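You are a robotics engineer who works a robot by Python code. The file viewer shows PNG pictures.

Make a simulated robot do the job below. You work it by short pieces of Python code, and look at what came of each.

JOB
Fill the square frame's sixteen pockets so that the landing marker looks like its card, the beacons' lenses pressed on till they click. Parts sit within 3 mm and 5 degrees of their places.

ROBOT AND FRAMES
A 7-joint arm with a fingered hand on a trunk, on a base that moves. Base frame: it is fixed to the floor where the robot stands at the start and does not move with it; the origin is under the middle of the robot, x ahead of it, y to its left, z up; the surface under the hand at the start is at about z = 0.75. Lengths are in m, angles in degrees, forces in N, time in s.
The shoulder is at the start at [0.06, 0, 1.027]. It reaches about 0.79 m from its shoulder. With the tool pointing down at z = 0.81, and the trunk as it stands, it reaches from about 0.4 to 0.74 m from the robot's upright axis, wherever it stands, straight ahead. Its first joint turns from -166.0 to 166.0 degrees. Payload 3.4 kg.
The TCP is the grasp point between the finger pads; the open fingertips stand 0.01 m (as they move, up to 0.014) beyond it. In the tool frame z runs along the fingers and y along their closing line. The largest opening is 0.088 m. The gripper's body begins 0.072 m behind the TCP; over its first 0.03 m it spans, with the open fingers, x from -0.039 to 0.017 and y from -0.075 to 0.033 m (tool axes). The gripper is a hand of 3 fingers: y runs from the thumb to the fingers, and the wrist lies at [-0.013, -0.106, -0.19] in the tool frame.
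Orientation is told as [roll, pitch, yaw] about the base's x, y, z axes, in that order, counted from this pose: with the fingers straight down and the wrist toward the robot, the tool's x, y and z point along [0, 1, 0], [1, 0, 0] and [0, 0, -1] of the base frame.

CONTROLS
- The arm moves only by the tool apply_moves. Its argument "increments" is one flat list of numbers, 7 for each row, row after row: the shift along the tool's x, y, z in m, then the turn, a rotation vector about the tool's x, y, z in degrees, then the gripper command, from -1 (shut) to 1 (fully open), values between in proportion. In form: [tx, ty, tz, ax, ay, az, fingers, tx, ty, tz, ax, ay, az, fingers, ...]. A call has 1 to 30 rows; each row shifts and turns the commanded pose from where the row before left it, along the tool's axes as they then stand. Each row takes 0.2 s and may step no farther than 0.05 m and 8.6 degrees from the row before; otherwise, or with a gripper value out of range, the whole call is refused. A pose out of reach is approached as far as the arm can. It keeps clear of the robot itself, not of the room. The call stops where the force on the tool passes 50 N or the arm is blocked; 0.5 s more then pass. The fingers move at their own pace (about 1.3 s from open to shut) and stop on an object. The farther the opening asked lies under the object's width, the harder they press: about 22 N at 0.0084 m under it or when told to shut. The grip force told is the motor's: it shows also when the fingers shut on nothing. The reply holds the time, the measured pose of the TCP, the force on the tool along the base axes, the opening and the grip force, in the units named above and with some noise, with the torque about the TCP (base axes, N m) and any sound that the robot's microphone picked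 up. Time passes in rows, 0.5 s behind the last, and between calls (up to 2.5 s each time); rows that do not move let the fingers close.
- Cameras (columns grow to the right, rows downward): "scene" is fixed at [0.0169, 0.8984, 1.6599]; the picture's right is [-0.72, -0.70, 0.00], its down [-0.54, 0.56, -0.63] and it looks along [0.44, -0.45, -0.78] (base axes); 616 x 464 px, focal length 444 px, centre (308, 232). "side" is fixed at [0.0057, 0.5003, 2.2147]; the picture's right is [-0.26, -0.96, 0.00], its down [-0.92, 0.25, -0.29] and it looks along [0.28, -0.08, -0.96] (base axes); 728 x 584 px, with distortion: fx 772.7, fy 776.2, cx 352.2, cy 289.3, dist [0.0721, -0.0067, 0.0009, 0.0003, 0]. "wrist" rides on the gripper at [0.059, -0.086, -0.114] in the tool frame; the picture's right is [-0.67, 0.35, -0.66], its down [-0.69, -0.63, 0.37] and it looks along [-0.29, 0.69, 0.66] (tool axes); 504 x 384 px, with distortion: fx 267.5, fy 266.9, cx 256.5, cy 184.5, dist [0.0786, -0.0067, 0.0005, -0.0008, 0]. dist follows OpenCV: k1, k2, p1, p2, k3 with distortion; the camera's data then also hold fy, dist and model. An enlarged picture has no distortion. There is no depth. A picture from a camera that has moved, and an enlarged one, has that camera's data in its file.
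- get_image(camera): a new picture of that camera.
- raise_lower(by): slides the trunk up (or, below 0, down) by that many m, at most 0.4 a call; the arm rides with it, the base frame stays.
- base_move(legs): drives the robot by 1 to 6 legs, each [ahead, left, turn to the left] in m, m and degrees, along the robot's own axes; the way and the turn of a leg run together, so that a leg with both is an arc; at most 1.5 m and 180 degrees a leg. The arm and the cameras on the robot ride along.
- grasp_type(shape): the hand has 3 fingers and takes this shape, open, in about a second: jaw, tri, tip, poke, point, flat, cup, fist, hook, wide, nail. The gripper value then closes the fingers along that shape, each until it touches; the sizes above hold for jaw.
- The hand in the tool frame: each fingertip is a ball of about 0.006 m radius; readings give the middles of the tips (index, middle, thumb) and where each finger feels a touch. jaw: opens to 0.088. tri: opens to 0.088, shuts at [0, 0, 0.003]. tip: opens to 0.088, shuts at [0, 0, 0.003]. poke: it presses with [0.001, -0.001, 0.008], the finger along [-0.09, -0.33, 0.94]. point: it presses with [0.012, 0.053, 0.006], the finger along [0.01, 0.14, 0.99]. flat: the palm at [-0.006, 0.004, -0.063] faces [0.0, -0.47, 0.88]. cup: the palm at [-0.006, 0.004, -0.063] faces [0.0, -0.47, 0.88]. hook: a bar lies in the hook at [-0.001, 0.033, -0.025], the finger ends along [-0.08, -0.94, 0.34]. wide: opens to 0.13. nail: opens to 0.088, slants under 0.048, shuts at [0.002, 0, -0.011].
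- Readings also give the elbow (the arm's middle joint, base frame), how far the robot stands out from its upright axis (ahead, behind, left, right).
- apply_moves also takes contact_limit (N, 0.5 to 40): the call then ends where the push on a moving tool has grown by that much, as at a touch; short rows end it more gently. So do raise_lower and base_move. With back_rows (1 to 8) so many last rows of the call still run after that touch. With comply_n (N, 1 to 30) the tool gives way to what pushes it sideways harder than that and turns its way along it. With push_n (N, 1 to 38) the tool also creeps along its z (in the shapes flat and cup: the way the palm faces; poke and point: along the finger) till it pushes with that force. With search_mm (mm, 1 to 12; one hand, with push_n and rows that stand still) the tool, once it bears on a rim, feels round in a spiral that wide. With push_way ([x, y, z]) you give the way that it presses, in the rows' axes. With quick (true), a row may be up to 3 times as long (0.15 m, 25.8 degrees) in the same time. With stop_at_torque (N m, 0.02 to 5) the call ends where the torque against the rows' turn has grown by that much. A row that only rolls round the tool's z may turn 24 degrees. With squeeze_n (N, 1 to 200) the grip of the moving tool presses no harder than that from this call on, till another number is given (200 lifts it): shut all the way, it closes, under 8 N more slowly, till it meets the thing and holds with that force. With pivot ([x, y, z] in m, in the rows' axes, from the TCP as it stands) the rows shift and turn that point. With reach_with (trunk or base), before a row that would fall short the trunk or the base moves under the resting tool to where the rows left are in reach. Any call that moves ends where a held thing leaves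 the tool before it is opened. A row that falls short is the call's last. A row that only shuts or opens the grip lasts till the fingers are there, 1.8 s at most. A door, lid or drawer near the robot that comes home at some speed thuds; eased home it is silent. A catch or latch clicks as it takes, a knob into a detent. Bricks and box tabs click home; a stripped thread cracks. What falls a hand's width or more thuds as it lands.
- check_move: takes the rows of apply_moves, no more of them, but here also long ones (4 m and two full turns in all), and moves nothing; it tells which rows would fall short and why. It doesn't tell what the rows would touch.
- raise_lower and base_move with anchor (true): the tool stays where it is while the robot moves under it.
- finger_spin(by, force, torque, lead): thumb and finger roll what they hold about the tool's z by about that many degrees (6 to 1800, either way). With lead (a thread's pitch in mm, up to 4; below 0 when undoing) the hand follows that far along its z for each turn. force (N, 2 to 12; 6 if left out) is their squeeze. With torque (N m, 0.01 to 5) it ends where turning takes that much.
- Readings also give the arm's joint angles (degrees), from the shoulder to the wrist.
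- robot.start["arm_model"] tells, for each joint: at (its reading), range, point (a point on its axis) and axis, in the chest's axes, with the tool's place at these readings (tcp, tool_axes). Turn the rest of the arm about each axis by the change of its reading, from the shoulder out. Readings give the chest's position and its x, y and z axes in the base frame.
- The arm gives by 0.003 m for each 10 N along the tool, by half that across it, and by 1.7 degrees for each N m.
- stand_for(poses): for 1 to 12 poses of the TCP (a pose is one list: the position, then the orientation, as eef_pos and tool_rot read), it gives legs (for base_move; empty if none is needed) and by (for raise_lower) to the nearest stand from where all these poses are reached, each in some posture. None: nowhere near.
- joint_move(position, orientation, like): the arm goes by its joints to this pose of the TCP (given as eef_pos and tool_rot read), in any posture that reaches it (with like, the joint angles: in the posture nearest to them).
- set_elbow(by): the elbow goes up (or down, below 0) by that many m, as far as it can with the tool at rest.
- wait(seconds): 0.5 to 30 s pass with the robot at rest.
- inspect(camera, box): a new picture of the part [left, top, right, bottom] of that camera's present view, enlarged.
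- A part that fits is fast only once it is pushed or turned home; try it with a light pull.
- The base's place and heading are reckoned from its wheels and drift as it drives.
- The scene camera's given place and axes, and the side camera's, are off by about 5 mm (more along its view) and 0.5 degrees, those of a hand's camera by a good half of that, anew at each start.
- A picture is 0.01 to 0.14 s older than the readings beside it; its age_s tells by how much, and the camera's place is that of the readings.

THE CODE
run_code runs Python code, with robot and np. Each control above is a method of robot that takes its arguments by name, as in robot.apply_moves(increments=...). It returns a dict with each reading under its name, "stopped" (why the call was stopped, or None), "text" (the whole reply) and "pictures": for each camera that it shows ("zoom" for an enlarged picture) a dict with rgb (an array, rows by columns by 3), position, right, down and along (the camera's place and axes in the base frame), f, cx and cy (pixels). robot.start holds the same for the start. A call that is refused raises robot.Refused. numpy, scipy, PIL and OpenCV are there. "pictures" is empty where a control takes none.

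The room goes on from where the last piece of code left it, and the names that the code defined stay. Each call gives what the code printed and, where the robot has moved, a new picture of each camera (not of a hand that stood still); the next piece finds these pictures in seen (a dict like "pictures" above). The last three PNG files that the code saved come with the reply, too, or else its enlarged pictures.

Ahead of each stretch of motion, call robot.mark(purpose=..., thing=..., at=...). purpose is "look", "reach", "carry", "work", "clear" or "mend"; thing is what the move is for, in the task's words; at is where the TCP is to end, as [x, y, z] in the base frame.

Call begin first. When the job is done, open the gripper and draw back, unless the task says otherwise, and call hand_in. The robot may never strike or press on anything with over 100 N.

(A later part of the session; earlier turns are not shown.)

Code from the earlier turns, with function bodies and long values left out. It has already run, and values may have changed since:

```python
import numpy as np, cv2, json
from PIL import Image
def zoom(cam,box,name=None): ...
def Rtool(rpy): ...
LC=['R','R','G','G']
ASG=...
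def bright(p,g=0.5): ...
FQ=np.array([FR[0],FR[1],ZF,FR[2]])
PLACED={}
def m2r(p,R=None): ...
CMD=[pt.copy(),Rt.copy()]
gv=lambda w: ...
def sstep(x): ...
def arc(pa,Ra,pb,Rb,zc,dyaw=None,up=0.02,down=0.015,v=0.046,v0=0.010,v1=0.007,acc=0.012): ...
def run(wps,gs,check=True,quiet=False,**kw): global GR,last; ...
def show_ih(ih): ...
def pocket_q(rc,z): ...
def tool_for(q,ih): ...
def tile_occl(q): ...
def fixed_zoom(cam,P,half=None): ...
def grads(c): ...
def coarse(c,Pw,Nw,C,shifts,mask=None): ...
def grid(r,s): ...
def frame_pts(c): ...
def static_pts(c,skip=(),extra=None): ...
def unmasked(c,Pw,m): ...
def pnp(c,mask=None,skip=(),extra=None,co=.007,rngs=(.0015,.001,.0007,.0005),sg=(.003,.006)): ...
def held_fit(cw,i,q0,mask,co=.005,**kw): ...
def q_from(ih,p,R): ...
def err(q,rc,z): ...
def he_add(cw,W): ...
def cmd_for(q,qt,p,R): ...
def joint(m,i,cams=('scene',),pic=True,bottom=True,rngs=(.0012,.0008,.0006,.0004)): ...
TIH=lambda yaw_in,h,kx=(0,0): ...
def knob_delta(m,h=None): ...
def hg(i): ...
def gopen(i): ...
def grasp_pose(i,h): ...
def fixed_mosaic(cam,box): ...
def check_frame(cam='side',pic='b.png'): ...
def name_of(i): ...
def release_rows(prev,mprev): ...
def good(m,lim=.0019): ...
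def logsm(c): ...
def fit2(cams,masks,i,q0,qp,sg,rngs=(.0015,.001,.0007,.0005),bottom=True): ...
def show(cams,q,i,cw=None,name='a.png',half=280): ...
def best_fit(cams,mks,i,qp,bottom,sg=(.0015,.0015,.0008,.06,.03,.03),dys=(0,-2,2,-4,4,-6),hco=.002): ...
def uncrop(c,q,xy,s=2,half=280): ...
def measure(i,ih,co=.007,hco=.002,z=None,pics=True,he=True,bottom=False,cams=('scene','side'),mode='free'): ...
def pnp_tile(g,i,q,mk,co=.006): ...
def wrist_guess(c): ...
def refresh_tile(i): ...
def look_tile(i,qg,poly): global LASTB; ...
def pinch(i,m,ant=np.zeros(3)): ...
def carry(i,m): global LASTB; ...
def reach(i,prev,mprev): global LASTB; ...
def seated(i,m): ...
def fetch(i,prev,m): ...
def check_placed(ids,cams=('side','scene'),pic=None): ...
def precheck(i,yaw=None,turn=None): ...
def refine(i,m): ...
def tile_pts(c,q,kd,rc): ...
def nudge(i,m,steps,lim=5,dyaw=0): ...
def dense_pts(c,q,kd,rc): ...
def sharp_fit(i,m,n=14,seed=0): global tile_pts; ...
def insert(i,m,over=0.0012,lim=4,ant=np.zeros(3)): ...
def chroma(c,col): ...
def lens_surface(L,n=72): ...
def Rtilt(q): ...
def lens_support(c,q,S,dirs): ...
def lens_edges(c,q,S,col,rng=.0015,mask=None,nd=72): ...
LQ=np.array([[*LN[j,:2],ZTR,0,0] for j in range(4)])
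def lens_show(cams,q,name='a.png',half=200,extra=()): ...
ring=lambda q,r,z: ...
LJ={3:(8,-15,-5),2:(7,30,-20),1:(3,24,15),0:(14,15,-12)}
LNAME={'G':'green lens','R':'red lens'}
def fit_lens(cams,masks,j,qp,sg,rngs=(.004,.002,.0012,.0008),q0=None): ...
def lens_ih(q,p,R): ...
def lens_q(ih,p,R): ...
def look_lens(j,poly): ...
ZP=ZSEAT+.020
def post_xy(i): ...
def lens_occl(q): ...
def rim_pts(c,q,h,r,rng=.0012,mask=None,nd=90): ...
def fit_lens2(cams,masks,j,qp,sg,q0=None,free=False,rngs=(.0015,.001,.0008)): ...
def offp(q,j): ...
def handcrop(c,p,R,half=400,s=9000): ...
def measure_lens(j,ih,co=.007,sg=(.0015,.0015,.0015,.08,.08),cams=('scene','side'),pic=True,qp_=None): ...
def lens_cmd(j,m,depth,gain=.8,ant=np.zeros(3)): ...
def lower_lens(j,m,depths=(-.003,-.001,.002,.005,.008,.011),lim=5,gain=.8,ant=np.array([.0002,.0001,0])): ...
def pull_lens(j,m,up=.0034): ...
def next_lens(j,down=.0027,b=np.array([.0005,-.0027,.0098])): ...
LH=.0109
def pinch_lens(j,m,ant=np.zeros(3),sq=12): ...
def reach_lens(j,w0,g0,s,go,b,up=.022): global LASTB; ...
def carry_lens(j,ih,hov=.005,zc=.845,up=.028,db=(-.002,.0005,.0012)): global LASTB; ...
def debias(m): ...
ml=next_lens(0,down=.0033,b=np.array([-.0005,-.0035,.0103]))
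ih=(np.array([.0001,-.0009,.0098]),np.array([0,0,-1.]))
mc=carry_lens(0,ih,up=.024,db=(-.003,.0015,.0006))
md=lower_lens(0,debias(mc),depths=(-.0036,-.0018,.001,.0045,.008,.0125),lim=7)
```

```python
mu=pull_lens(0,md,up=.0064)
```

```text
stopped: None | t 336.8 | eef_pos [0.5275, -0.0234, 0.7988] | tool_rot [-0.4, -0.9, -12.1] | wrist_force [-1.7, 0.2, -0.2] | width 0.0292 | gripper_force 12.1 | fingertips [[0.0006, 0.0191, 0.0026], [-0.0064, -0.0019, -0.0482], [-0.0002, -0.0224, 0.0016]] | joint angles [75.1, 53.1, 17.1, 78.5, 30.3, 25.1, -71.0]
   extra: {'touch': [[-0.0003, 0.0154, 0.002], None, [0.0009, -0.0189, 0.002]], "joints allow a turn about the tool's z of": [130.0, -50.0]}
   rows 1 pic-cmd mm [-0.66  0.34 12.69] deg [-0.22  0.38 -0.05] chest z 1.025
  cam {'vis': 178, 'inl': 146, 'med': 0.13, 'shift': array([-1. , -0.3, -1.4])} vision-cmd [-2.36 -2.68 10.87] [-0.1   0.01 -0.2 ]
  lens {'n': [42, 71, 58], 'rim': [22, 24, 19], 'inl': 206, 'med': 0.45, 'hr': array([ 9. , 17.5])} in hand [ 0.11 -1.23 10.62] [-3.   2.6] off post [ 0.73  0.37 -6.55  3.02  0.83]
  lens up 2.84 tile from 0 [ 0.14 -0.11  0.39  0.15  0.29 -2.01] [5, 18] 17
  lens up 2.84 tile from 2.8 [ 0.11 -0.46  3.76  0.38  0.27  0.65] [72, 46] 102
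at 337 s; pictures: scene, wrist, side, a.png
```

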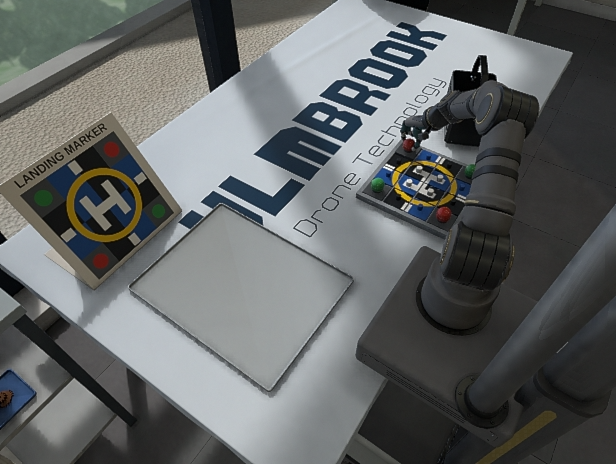

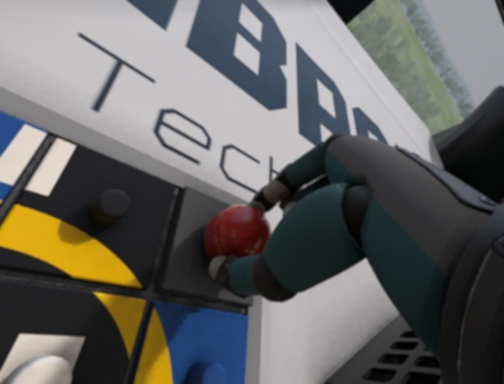

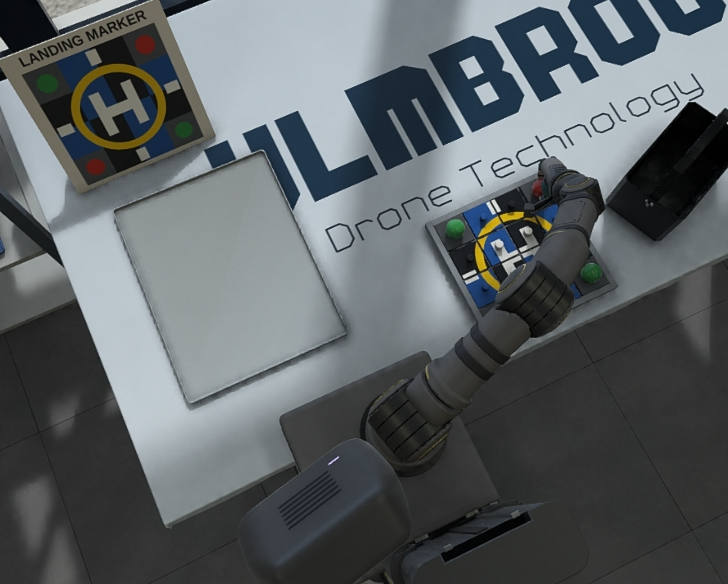

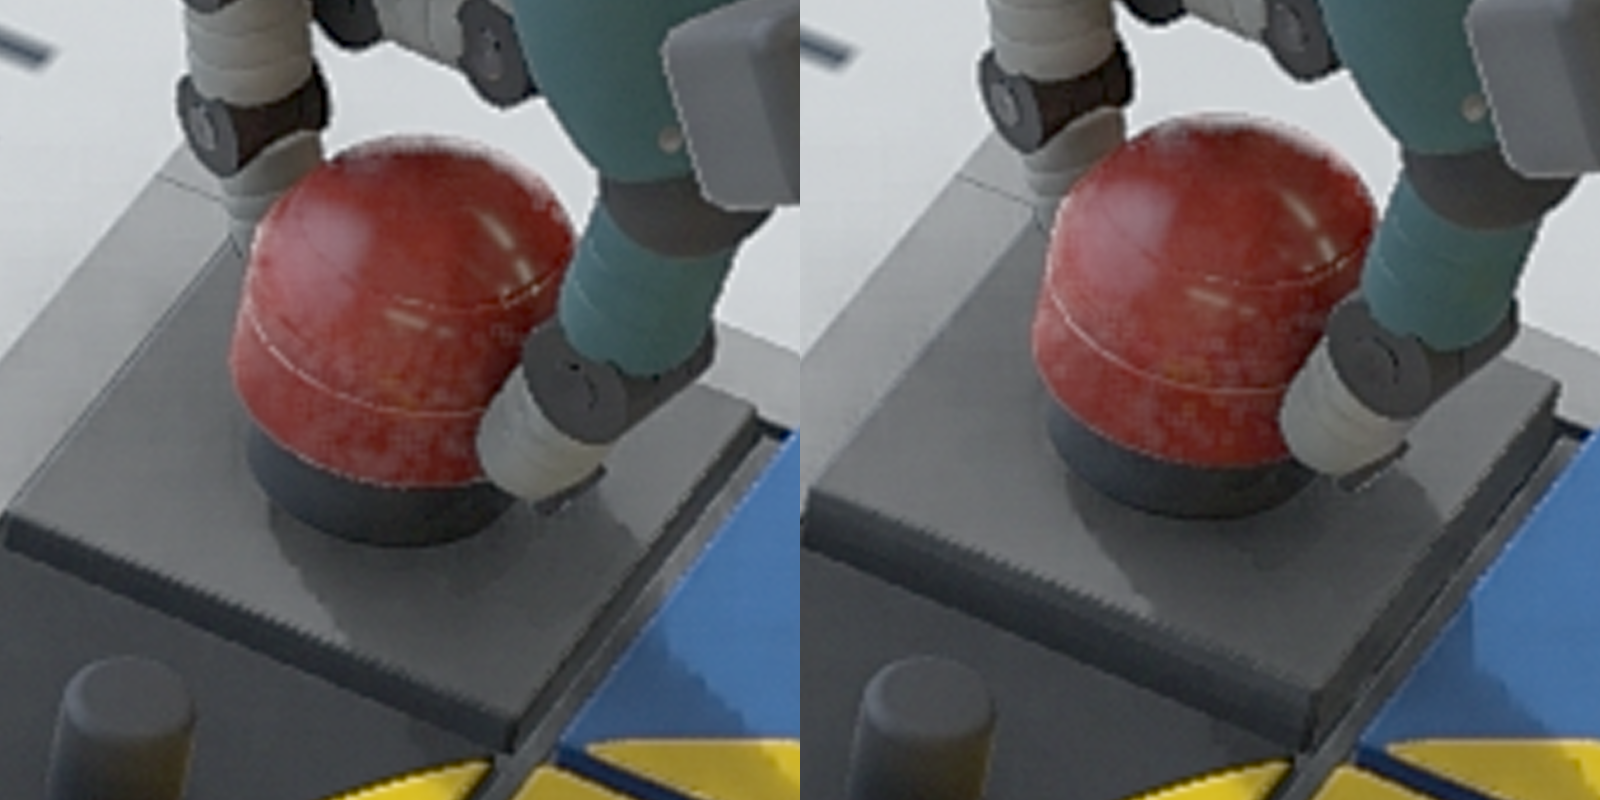

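```python
cA=fixed_zoom('scene',(PLACED[8][:3]+PLACED[12][:3])/2); cB=fixed_zoom('scene',(PLACED[3][:3]*3+FQ[:3])/4)
print(cA['rgb'].shape)
Image.fromarray(cv2.resize(bright(cA,.7),None,fx=2,fy=2,interpolation=cv2.INTER_CUBIC)).save('a.png')
Image.fromarray(cv2.resize(bright(cB,.7),None,fx=2,fy=2,interpolation=cv2.INTER_CUBIC)).save('b.png')
SC={i:fixed_zoom('scene',PLACED[i][:3]) for i in PLACED}
```

```text
(464, 616, 3)
at 337 s; pictures: a.png, b.png
```

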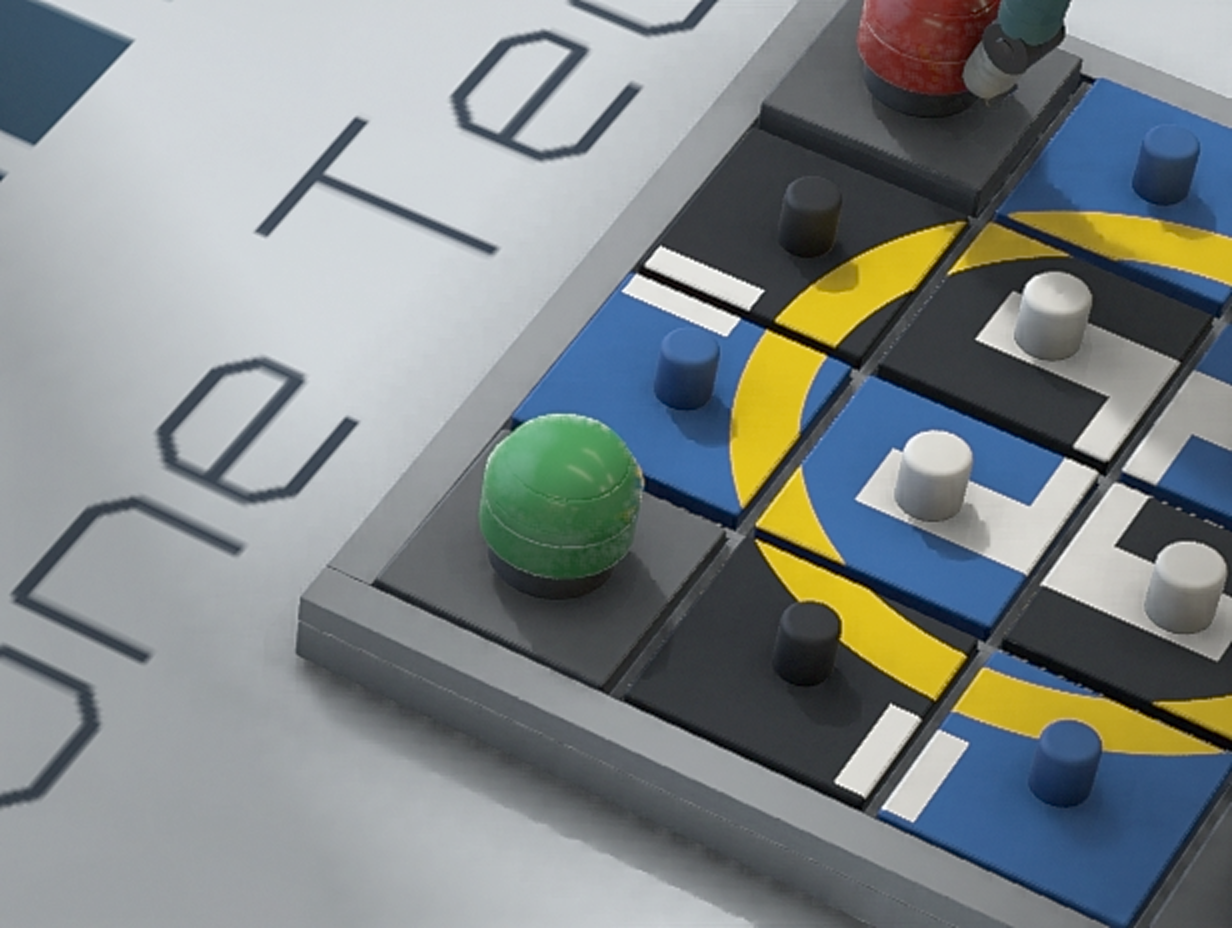

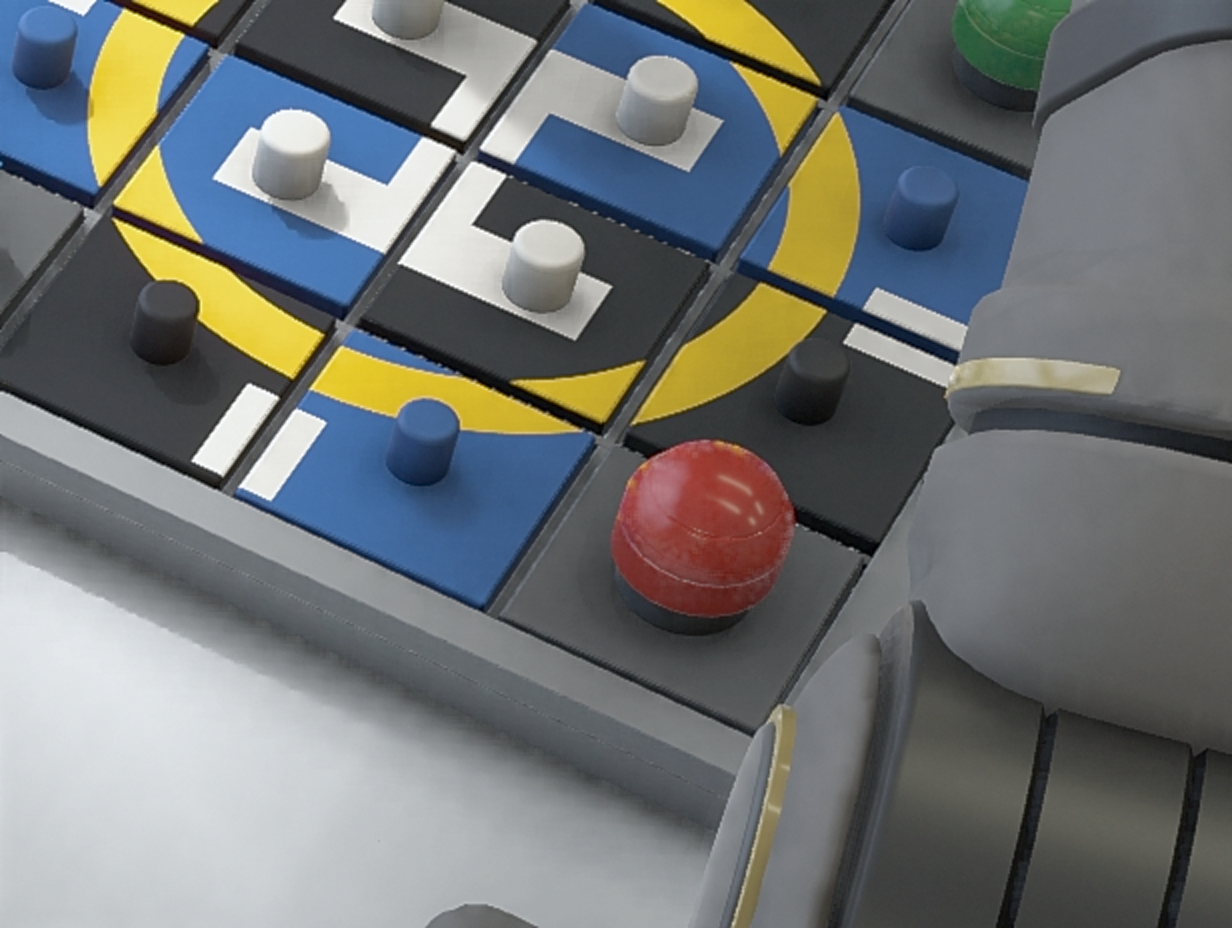

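```python
s=(CMD[0]-[0,0,.0048],CMD[1]); go=gv(.052); pe=np.array([.52,.33,.92]); Re=Rtool([0,0,0])
w=arc(*s,pe,Re,pe[2],up=.035,v0=.008,v1=.008,acc=.012)
gs=[go,go]+list(np.minimum(1,go+.3*np.arange(1,len(w)-1)))
print(len(w),np.round([p for p,_ in w[:7]],3))
robot.mark(purpose='clear',thing=LNAME['R'],at=(pe+LASTB).tolist())
r=run([s,s]+w,[-1,go]+gs)
check_frame()
```

```text
14 [[ 0.528 -0.023  0.788]
 [ 0.528 -0.023  0.807]
 [ 0.529 -0.021  0.837]
 [ 0.536 -0.005  0.874]
 [ 0.546  0.027  0.901]
 [ 0.556  0.067  0.916]
 [ 0.563  0.109  0.92 ]]
stopped: None | t 341.6 | eef_pos [0.5201, 0.3308, 0.9341] | tool_rot [-0.2, 0.2, -0.2] | wrist_force [0.1, -0.5, 0.1] | width 0.0792 | gripper_force 0.1 | fingertips [[0.0, 0.0459, 0.0033], [-0.0063, -0.0032, -0.0404], [0.0008, -0.0499, 0.0019]] | joint angles [44.2, -2.3, 22.1, 130.0, 26.6, 17.8, -34.8]
   extra: {"joints allow a turn about the tool's z of": [0.0, 0.0]}
   rows 16 pic-cmd mm [ 1.38  1.06 14.15] deg [-0.17  0.18 -0.1 ] chest z 1.0257
  frame moved mm/deg [-0.06 -0.01] -0.0 360
at 345 s; pictures: scene, wrist, side, b.png
```

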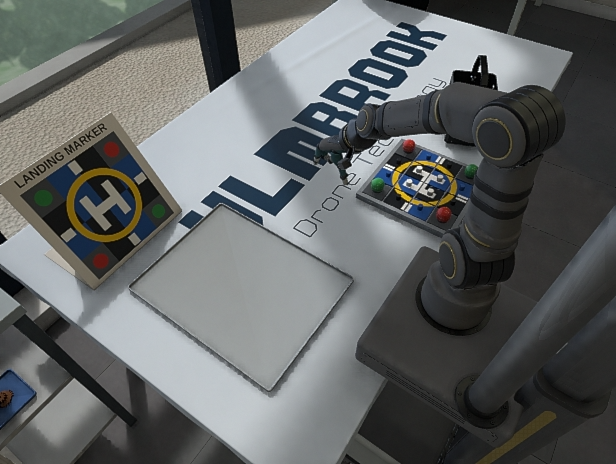

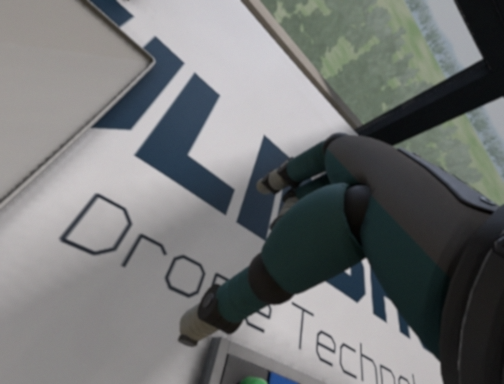

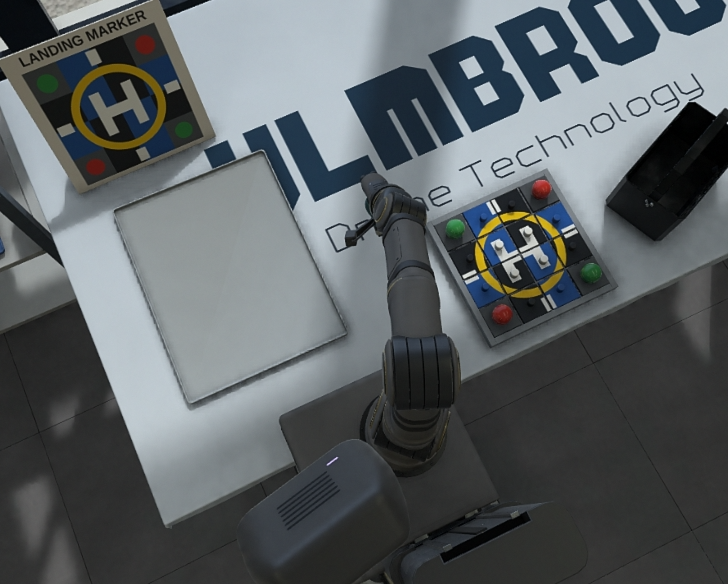

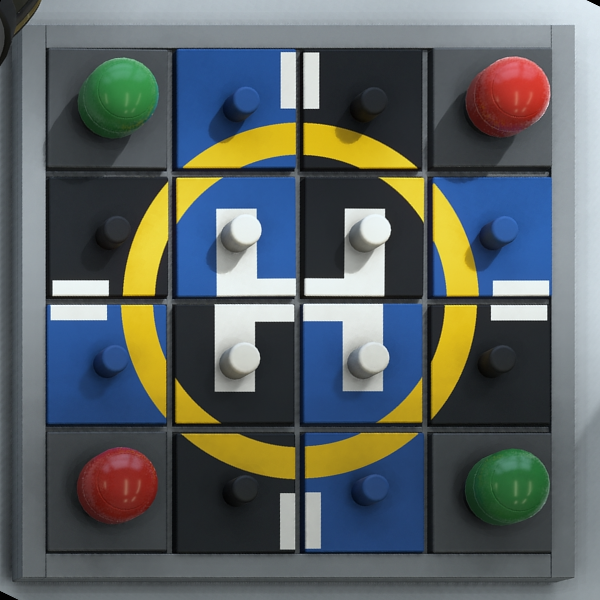

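```python
check_placed(sorted(PLACED,key=lambda i:ASG[i]))
for j in range(4):
    i=LJ[j][0]; q0=np.r_[post_xy(i),ZP-.009,0,0]; cs=[fixed_zoom(cn,q0[:3]) for cn in('scene','side')]
    q,inf=fit_lens2(cs,[None,None],j,q0,(.003,.003,.003,.06,.06)); print(LC[j],ASG[i],offp(q,j),inf['n'],inf['med'])
card=zoom('side',[0,0,230,200])['rgb']; top=np.array(Image.open('b.png').convert('RGB'))
k=card.shape[1]/230; src=np.float32([[22,71],[160,22],[203,141],[78,189]])*k
Hm=cv2.getPerspectiveTransform(src,np.float32([[40,40],[560,40],[560,560],[40,560]]))
cw_=cv2.warpPerspective(np.clip(card*1.6,0,255).astype(np.uint8),Hm,(600,600),flags=cv2.INTER_CUBIC)
Image.fromarray(np.hstack([cw_,top])).save('a.png')
c=fixed_zoom('scene',(PLACED[14][:3]*2+PLACED[7][:3])/3); Image.fromarray(cv2.resize(bright(c,.7),None,fx=2,fy=2,interpolation=cv2.INTER_CUBIC)).save('c.png')
```

```text
placed 8 (0, 0) [ 0.21  0.08  0.31 -0.27 -0.41 -0.96] [78, 107] 181
  placed 12 (0, 1) [-0.16 -0.21  0.75  0.23  1.11 -1.42] [122, 100] 210
  placed 9 (0, 2) [-0.24  0.51  0.23  0.37  0.01 -1.17] [119, 120] 229
  placed 14 (0, 3) [ 0.66 -0.4   0.09  0.24  0.18  0.1 ] [96, 114] 200
  placed 15 (1, 0) [-0.16 -0.31  0.12  0.01 -0.5   0.  ] [119, 102] 212
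  placed 10 (1, 1) [-0.51 -0.26  0.25  0.38  0.   -0.27] [130, 123] 252
  placed 11 (1, 2) [-0.3  -0.33  0.21 -0.39 -0.05  0.01] [127, 118] 233
  placed 6 (1, 3) [-0.33 -0.41  0.18  0.17  0.04 -0.03] [124, 118] 242
  placed 13 (2, 0) [-0.28  0.63  0.46 -0.05  0.01  0.4 ] [115, 103] 214
  placed 4 (2, 1) [-0.03  0.71  0.48 -0.16 -1.04  0.3 ] [127, 119] 243
  placed 1 (2, 2) [ 0.35  0.73  0.25 -0.06 -0.34  0.05] [130, 122] 252
  placed 5 (2, 3) [-0.35  0.43  0.2   0.06  0.08  0.21] [106, 105] 192
  placed 3 (3, 0) [ 0.19  0.21  0.18  0.1  -0.89 -0.06] [58, 68] 116
  placed 2 (3, 1) [-0.59  0.    0.19 -0.1  -0.41  0.16] [109, 98] 202
  placed 0 (3, 2) [-0.22 -0.21  0.47  0.03 -0.24  0.25] [124, 122] 246
  placed 7 (3, 3) [-0.31 -0.31  0.27  0.08 -0.27  0.47] [83, 69] 148
R (0, 3) [ -0.27   0.54 -10.13   2.85   1.3 ] [119, 114] 0.41
R (3, 0) [-0.3   0.58 -8.81  0.57  1.22] [113, 118] 0.56
G (3, 3) [-0.06  0.75 -9.98  2.77  1.14] [88, 116] 0.26
G (0, 0) [-0.52  0.6  -9.2   1.26  0.88] [119, 120] 0.28
at 374 s; pictures: a.png, c.png
```

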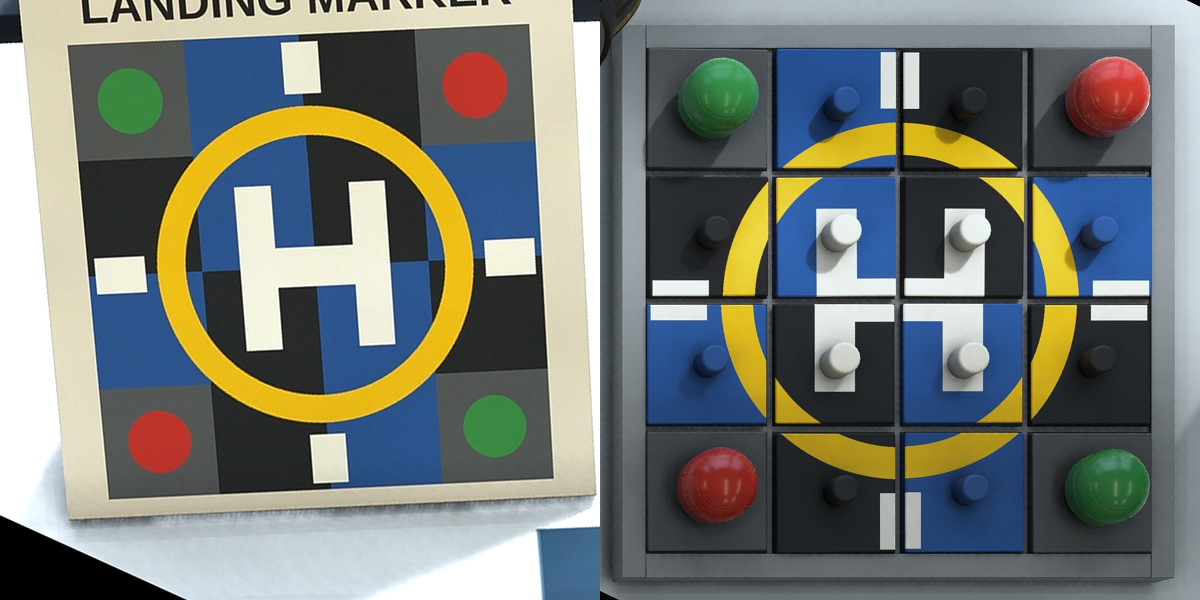

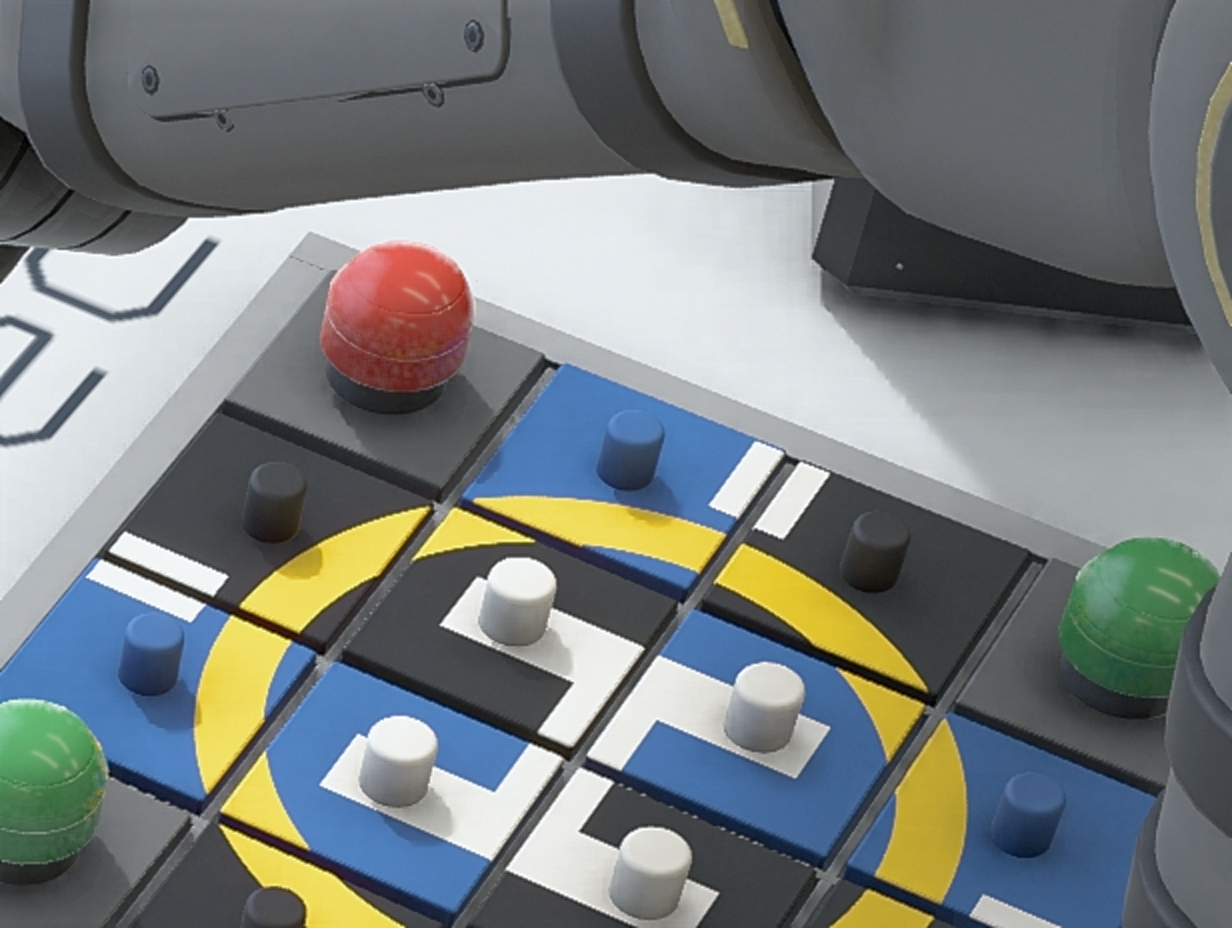

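Request:
hand_in()

```text
Handed in.
```

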